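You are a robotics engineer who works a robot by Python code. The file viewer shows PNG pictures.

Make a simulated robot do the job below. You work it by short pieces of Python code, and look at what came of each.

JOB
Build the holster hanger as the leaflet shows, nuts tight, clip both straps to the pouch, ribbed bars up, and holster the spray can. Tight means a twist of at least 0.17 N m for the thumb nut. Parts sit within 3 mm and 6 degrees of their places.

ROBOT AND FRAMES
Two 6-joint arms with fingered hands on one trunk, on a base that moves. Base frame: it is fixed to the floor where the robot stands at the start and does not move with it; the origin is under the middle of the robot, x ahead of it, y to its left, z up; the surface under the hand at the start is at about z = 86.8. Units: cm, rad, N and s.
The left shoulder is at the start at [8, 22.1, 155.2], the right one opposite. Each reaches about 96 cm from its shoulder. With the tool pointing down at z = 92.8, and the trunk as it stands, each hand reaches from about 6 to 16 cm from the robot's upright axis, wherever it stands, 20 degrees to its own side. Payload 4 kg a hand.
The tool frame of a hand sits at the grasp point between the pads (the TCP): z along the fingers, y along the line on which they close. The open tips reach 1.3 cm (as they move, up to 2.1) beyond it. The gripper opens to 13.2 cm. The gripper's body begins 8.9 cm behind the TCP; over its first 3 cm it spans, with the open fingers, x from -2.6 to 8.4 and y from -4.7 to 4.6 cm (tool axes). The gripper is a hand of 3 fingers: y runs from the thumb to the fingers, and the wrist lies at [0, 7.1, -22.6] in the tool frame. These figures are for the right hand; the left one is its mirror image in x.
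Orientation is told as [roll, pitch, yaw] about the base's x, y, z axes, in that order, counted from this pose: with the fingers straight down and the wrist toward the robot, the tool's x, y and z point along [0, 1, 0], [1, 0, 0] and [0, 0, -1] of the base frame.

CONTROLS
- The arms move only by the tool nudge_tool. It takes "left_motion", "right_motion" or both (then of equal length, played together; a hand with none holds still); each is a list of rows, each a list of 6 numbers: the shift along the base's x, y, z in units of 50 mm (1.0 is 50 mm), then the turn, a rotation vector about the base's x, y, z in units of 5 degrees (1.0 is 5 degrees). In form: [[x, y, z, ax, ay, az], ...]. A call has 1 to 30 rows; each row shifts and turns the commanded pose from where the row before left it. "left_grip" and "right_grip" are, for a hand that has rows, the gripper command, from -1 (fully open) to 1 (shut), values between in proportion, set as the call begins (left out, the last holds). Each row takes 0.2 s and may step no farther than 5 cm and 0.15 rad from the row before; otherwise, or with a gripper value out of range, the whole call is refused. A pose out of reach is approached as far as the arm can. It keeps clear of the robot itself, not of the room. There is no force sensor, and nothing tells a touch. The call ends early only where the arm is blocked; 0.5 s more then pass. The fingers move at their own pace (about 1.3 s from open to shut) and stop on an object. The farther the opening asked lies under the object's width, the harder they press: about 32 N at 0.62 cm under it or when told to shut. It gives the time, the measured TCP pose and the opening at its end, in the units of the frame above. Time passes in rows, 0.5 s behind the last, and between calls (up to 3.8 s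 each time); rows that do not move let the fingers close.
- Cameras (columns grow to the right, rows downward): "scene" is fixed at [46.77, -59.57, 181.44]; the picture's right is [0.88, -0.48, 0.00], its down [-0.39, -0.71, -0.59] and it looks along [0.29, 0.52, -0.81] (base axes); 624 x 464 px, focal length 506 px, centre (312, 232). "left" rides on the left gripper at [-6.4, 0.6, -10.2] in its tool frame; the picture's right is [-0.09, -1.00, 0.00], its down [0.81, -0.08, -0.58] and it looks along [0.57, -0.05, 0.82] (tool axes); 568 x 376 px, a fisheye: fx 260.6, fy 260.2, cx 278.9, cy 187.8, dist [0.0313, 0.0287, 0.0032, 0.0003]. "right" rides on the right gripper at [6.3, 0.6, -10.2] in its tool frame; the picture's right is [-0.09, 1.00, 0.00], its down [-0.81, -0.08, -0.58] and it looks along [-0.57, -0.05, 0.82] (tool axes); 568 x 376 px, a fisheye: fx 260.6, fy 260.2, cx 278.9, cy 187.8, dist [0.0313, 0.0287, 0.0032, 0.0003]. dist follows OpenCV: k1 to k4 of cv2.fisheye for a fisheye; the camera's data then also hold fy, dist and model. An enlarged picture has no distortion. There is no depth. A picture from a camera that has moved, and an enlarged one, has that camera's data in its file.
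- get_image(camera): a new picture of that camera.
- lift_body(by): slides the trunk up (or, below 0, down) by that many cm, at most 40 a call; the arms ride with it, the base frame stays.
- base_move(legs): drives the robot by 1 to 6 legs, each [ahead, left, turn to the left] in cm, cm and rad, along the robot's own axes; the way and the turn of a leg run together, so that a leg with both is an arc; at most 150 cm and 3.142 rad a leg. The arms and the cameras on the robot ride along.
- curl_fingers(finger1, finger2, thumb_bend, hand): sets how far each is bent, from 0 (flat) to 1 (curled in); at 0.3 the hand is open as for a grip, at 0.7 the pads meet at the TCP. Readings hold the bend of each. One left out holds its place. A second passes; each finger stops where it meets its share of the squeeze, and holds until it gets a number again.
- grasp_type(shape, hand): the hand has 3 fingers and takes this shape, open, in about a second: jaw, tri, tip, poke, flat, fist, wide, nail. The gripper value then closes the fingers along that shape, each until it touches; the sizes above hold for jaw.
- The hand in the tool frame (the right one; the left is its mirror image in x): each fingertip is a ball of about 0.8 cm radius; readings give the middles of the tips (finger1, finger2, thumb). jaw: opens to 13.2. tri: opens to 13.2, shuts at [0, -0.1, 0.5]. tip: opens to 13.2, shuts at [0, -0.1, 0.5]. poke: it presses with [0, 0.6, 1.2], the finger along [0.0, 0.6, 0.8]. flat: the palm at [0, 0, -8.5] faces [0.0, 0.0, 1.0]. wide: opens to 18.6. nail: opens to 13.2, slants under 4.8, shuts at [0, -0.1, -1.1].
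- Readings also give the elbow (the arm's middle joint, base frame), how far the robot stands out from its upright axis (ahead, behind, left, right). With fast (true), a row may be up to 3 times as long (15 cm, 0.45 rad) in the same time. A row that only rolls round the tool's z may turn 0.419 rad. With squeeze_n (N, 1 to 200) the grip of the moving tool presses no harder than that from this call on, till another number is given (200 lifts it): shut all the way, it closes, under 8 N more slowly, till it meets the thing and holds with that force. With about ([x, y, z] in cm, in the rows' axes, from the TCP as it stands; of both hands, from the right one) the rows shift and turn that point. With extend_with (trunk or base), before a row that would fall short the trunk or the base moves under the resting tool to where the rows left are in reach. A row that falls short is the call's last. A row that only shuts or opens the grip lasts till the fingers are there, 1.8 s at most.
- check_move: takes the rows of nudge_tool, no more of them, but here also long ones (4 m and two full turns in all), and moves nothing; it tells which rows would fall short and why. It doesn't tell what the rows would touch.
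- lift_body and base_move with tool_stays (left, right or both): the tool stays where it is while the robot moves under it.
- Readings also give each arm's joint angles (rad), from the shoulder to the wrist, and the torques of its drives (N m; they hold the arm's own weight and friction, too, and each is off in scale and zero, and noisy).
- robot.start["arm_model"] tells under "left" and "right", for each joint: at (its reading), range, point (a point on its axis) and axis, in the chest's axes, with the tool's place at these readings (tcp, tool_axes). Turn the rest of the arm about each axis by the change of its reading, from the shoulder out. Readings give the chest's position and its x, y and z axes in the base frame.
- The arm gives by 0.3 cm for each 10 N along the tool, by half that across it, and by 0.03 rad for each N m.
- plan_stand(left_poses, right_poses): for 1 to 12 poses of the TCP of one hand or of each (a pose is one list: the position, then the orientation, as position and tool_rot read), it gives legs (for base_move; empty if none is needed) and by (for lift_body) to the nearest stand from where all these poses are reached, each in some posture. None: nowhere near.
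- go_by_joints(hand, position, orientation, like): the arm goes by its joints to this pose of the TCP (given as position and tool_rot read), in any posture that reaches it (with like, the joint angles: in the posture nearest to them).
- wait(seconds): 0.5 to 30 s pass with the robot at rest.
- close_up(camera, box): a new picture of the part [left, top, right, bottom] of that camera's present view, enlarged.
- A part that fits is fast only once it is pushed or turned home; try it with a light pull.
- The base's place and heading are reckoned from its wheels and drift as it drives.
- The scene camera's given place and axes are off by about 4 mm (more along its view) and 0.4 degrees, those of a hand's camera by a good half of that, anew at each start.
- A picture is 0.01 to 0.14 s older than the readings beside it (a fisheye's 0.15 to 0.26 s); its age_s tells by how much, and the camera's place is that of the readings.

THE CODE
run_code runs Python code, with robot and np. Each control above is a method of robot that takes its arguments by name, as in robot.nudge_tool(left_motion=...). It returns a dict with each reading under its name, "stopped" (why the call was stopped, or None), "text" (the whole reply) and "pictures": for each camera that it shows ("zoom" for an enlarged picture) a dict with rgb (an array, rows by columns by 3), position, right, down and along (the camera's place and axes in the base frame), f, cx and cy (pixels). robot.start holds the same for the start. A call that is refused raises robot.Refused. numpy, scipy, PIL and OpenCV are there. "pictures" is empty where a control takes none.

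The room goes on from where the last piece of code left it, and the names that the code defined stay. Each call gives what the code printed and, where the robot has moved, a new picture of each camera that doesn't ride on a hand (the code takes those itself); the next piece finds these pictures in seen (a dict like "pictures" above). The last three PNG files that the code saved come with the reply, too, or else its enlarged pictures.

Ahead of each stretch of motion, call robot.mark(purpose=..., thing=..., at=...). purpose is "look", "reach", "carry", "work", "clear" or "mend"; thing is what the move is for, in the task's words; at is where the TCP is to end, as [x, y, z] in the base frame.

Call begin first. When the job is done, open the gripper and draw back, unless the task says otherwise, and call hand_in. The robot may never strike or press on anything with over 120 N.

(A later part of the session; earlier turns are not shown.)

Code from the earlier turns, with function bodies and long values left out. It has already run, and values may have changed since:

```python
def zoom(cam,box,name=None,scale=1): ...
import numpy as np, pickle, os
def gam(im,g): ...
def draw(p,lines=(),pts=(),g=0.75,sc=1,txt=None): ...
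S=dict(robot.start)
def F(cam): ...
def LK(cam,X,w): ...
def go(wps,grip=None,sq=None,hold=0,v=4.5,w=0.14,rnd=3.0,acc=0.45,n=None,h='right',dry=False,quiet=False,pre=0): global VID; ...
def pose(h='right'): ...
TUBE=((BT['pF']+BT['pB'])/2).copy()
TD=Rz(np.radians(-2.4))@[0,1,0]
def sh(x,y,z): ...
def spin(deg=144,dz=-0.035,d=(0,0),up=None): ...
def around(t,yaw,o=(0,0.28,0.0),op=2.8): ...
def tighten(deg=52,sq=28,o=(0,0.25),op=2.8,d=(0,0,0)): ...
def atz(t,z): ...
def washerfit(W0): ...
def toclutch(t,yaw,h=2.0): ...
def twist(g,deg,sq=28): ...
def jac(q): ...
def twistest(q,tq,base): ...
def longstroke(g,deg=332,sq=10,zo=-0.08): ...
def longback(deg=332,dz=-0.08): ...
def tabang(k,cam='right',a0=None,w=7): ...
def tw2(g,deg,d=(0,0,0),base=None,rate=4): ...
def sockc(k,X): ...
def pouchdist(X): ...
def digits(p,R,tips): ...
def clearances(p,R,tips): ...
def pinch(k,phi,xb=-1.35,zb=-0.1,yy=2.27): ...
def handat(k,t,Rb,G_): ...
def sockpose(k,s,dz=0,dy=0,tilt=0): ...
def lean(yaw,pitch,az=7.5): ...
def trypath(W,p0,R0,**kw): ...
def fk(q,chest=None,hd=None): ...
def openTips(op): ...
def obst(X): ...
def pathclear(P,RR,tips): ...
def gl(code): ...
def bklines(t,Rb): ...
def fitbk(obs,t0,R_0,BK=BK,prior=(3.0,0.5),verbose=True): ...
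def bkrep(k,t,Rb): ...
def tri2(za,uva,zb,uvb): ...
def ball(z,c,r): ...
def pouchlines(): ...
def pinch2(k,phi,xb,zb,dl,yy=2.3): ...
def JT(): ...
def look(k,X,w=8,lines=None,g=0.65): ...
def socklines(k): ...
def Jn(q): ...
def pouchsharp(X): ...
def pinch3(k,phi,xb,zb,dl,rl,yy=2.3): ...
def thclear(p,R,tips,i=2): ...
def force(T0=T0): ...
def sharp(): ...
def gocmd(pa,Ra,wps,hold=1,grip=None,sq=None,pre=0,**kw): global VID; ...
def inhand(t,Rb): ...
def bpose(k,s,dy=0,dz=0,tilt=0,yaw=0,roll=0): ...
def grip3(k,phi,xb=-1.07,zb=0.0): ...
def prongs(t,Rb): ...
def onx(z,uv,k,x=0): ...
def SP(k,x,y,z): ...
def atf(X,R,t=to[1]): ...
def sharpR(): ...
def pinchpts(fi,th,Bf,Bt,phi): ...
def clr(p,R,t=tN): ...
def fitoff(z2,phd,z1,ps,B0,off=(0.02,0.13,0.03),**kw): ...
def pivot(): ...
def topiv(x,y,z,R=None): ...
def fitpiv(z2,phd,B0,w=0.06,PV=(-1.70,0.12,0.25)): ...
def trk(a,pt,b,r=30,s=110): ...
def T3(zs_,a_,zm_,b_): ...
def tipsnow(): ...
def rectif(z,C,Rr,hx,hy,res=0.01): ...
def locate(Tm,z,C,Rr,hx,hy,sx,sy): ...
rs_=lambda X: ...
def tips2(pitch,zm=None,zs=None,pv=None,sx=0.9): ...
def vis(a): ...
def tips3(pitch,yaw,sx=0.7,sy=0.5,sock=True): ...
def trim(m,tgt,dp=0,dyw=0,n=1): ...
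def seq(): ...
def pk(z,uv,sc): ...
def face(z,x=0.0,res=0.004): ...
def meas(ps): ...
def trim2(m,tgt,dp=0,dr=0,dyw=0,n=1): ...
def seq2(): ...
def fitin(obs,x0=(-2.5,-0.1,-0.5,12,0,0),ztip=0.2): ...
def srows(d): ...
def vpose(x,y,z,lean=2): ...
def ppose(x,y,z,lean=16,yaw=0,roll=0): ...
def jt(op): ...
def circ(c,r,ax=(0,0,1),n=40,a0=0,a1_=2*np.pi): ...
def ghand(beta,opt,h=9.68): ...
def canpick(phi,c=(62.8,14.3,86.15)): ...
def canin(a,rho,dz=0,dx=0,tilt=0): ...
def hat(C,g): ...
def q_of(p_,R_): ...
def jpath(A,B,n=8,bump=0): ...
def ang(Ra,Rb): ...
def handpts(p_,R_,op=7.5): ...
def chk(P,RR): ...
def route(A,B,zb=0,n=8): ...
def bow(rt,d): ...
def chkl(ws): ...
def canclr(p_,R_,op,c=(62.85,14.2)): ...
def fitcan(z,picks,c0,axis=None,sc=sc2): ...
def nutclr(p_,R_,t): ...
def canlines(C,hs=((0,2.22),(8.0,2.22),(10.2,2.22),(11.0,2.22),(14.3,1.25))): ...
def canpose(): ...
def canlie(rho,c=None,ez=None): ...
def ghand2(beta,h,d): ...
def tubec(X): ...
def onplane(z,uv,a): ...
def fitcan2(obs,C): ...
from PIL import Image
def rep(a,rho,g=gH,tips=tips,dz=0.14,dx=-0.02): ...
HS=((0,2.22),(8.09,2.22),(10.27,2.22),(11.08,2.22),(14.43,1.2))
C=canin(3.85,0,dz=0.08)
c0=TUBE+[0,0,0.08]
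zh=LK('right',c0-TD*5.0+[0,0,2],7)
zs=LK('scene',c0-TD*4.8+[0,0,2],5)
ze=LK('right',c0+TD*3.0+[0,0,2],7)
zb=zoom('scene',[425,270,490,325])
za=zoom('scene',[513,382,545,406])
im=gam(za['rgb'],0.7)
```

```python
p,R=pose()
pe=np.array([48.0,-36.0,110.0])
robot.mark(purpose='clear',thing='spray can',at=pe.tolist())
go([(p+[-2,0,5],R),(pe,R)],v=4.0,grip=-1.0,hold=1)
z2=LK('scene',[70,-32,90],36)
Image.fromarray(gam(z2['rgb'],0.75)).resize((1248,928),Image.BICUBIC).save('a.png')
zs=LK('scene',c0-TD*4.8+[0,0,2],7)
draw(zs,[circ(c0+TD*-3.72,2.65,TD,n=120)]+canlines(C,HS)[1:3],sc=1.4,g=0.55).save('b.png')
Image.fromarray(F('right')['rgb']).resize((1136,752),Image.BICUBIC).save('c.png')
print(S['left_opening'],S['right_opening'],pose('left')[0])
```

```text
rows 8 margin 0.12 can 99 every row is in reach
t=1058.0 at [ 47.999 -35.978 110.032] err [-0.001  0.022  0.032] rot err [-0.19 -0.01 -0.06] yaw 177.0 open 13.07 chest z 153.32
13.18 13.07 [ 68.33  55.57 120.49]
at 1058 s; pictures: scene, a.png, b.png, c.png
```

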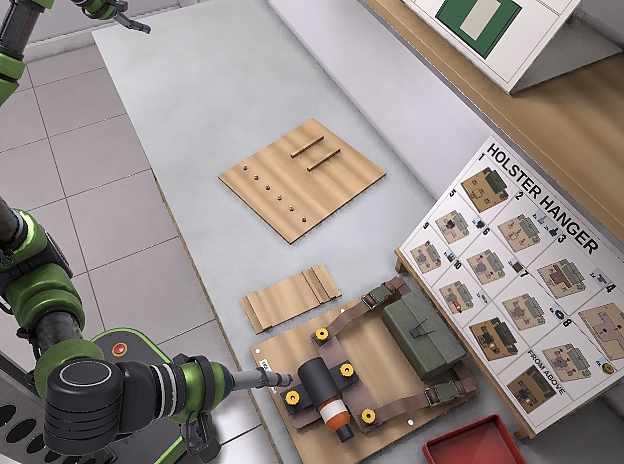

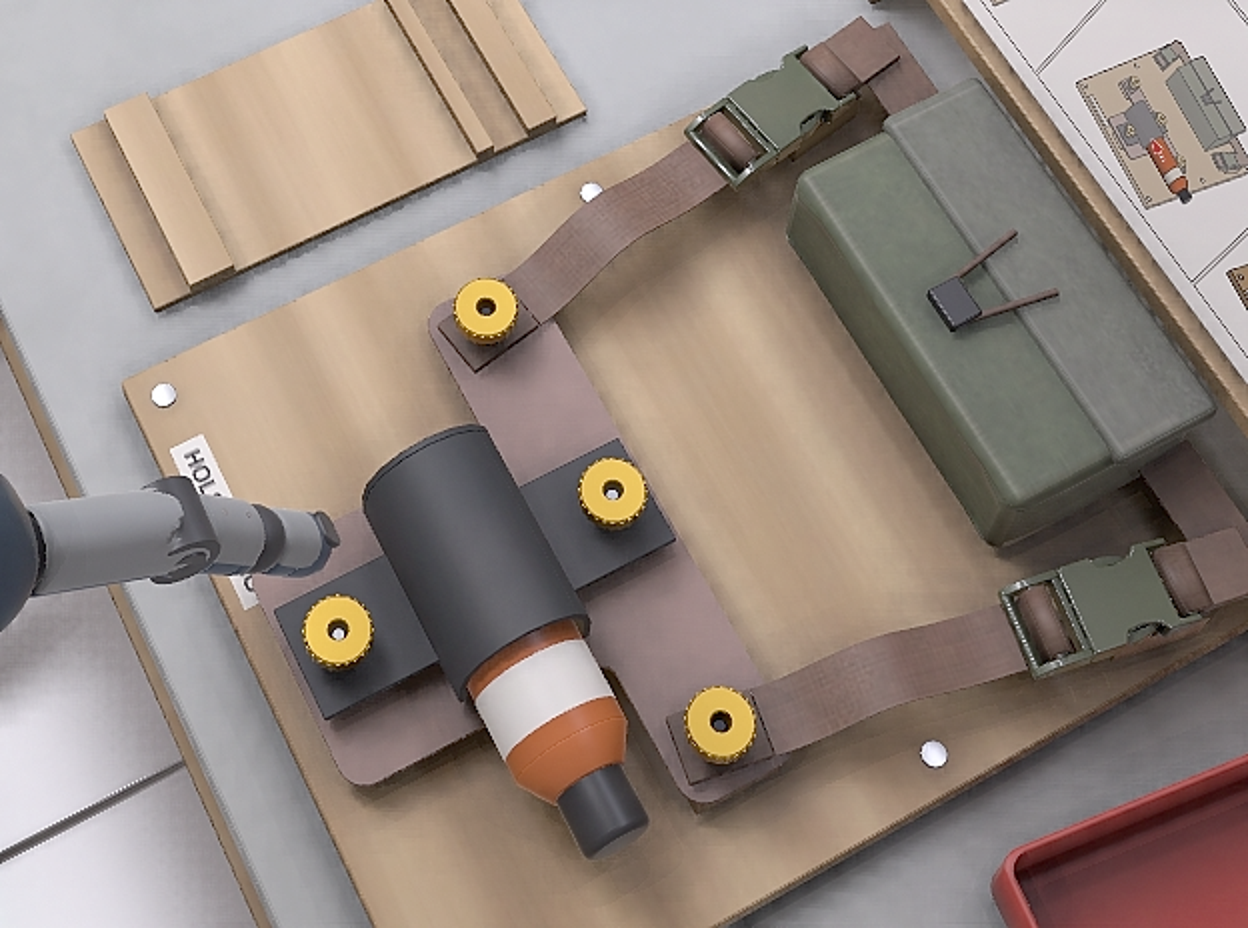

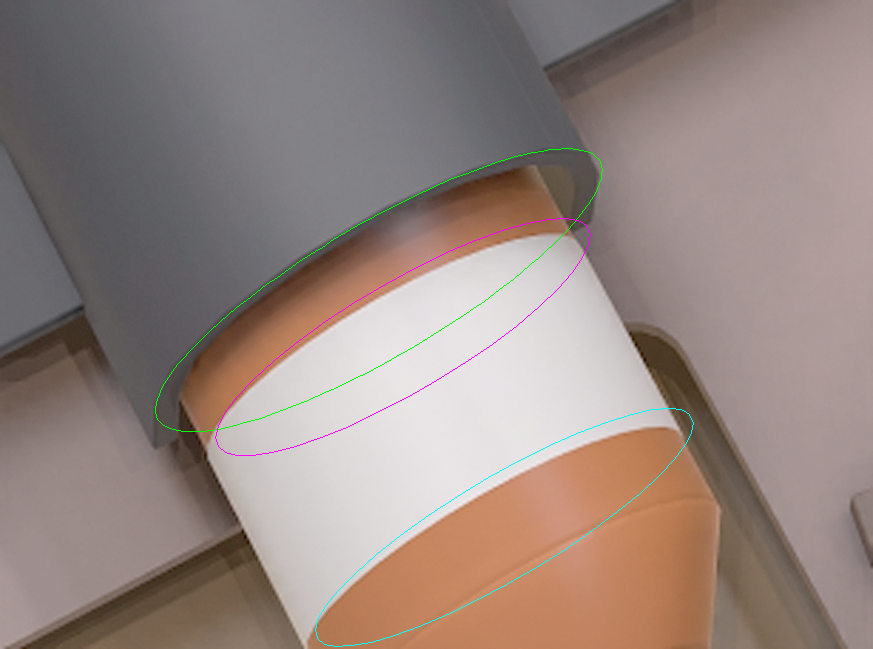

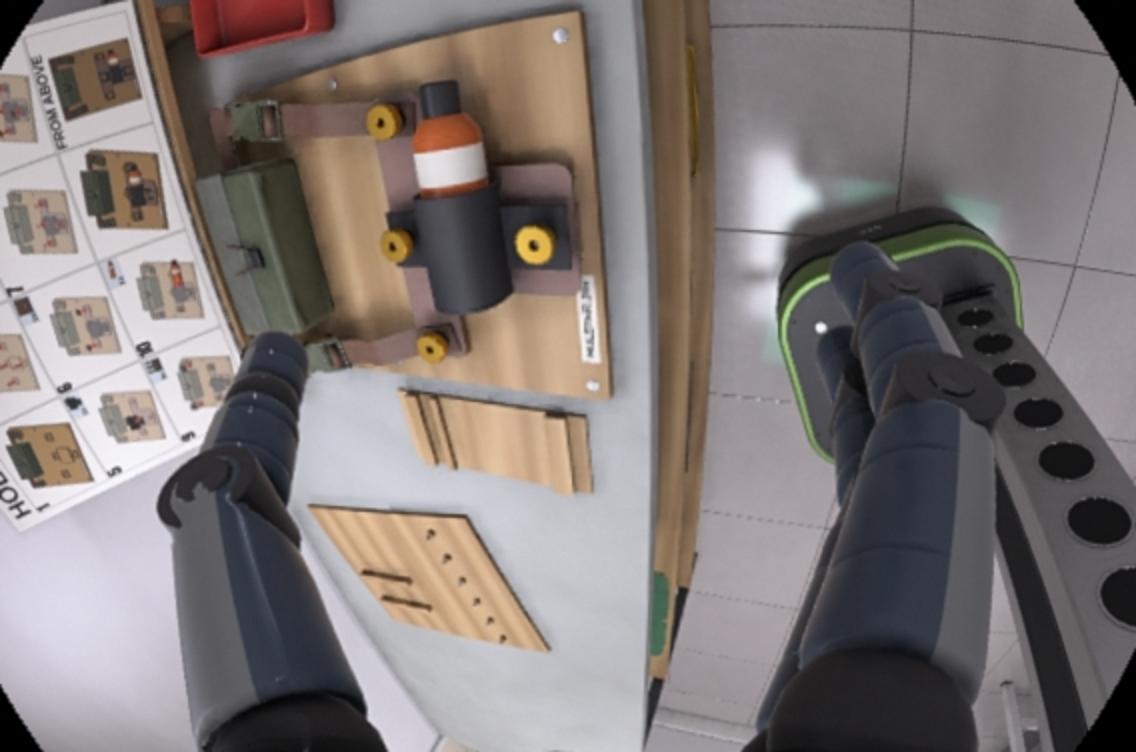

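```python
za=zoom('scene',[355,275,415,320]); zb=zoom('scene',[418,372,478,417])
A=Image.fromarray(gam(za['rgb'],0.6)); B=Image.fromarray(gam(zb['rgb'],0.6))
M=Image.new('RGB',(A.width+B.width,A.height)); M.paste(A,(0,0)); M.paste(B,(A.width,0)); M.save('a.png')
s0=robot.start['pictures']['scene']['rgb']; s1=F('scene')['rgb']
Image.fromarray(np.hstack([s0,s1])).save('b.png')
```

```text
at 1058 s; pictures: a.png, b.png
```

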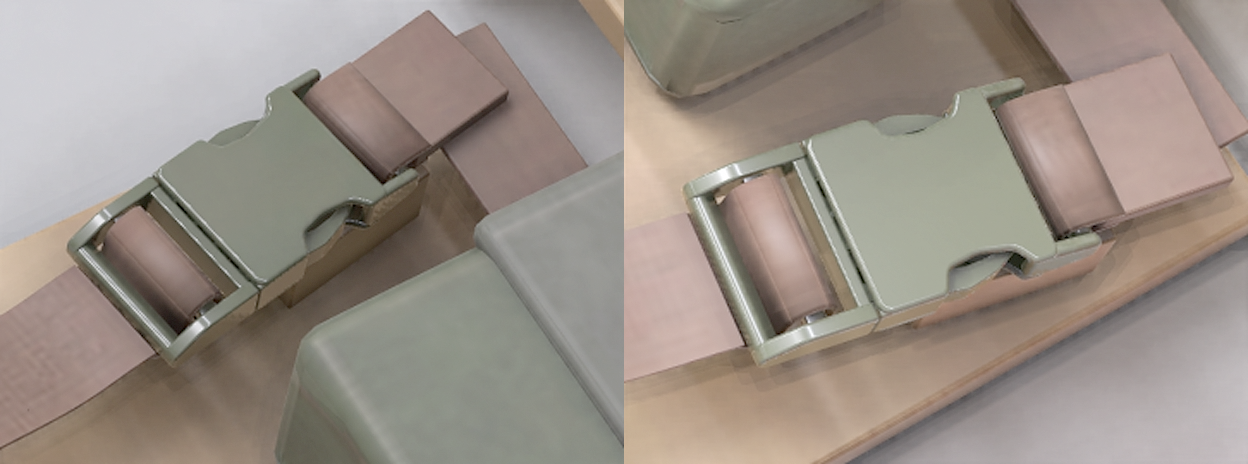

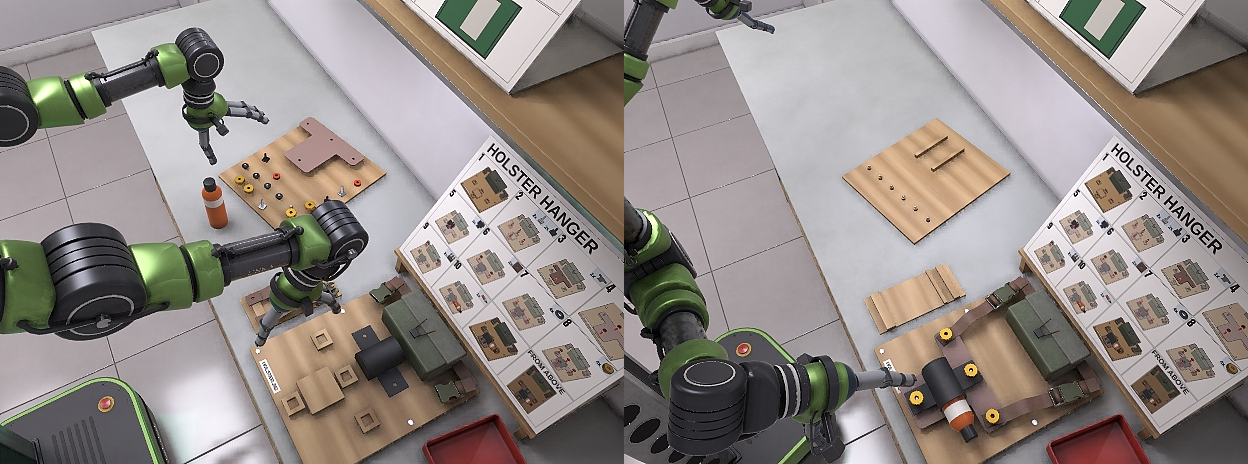

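Request:
hand_in()

```text
Handed in.
```

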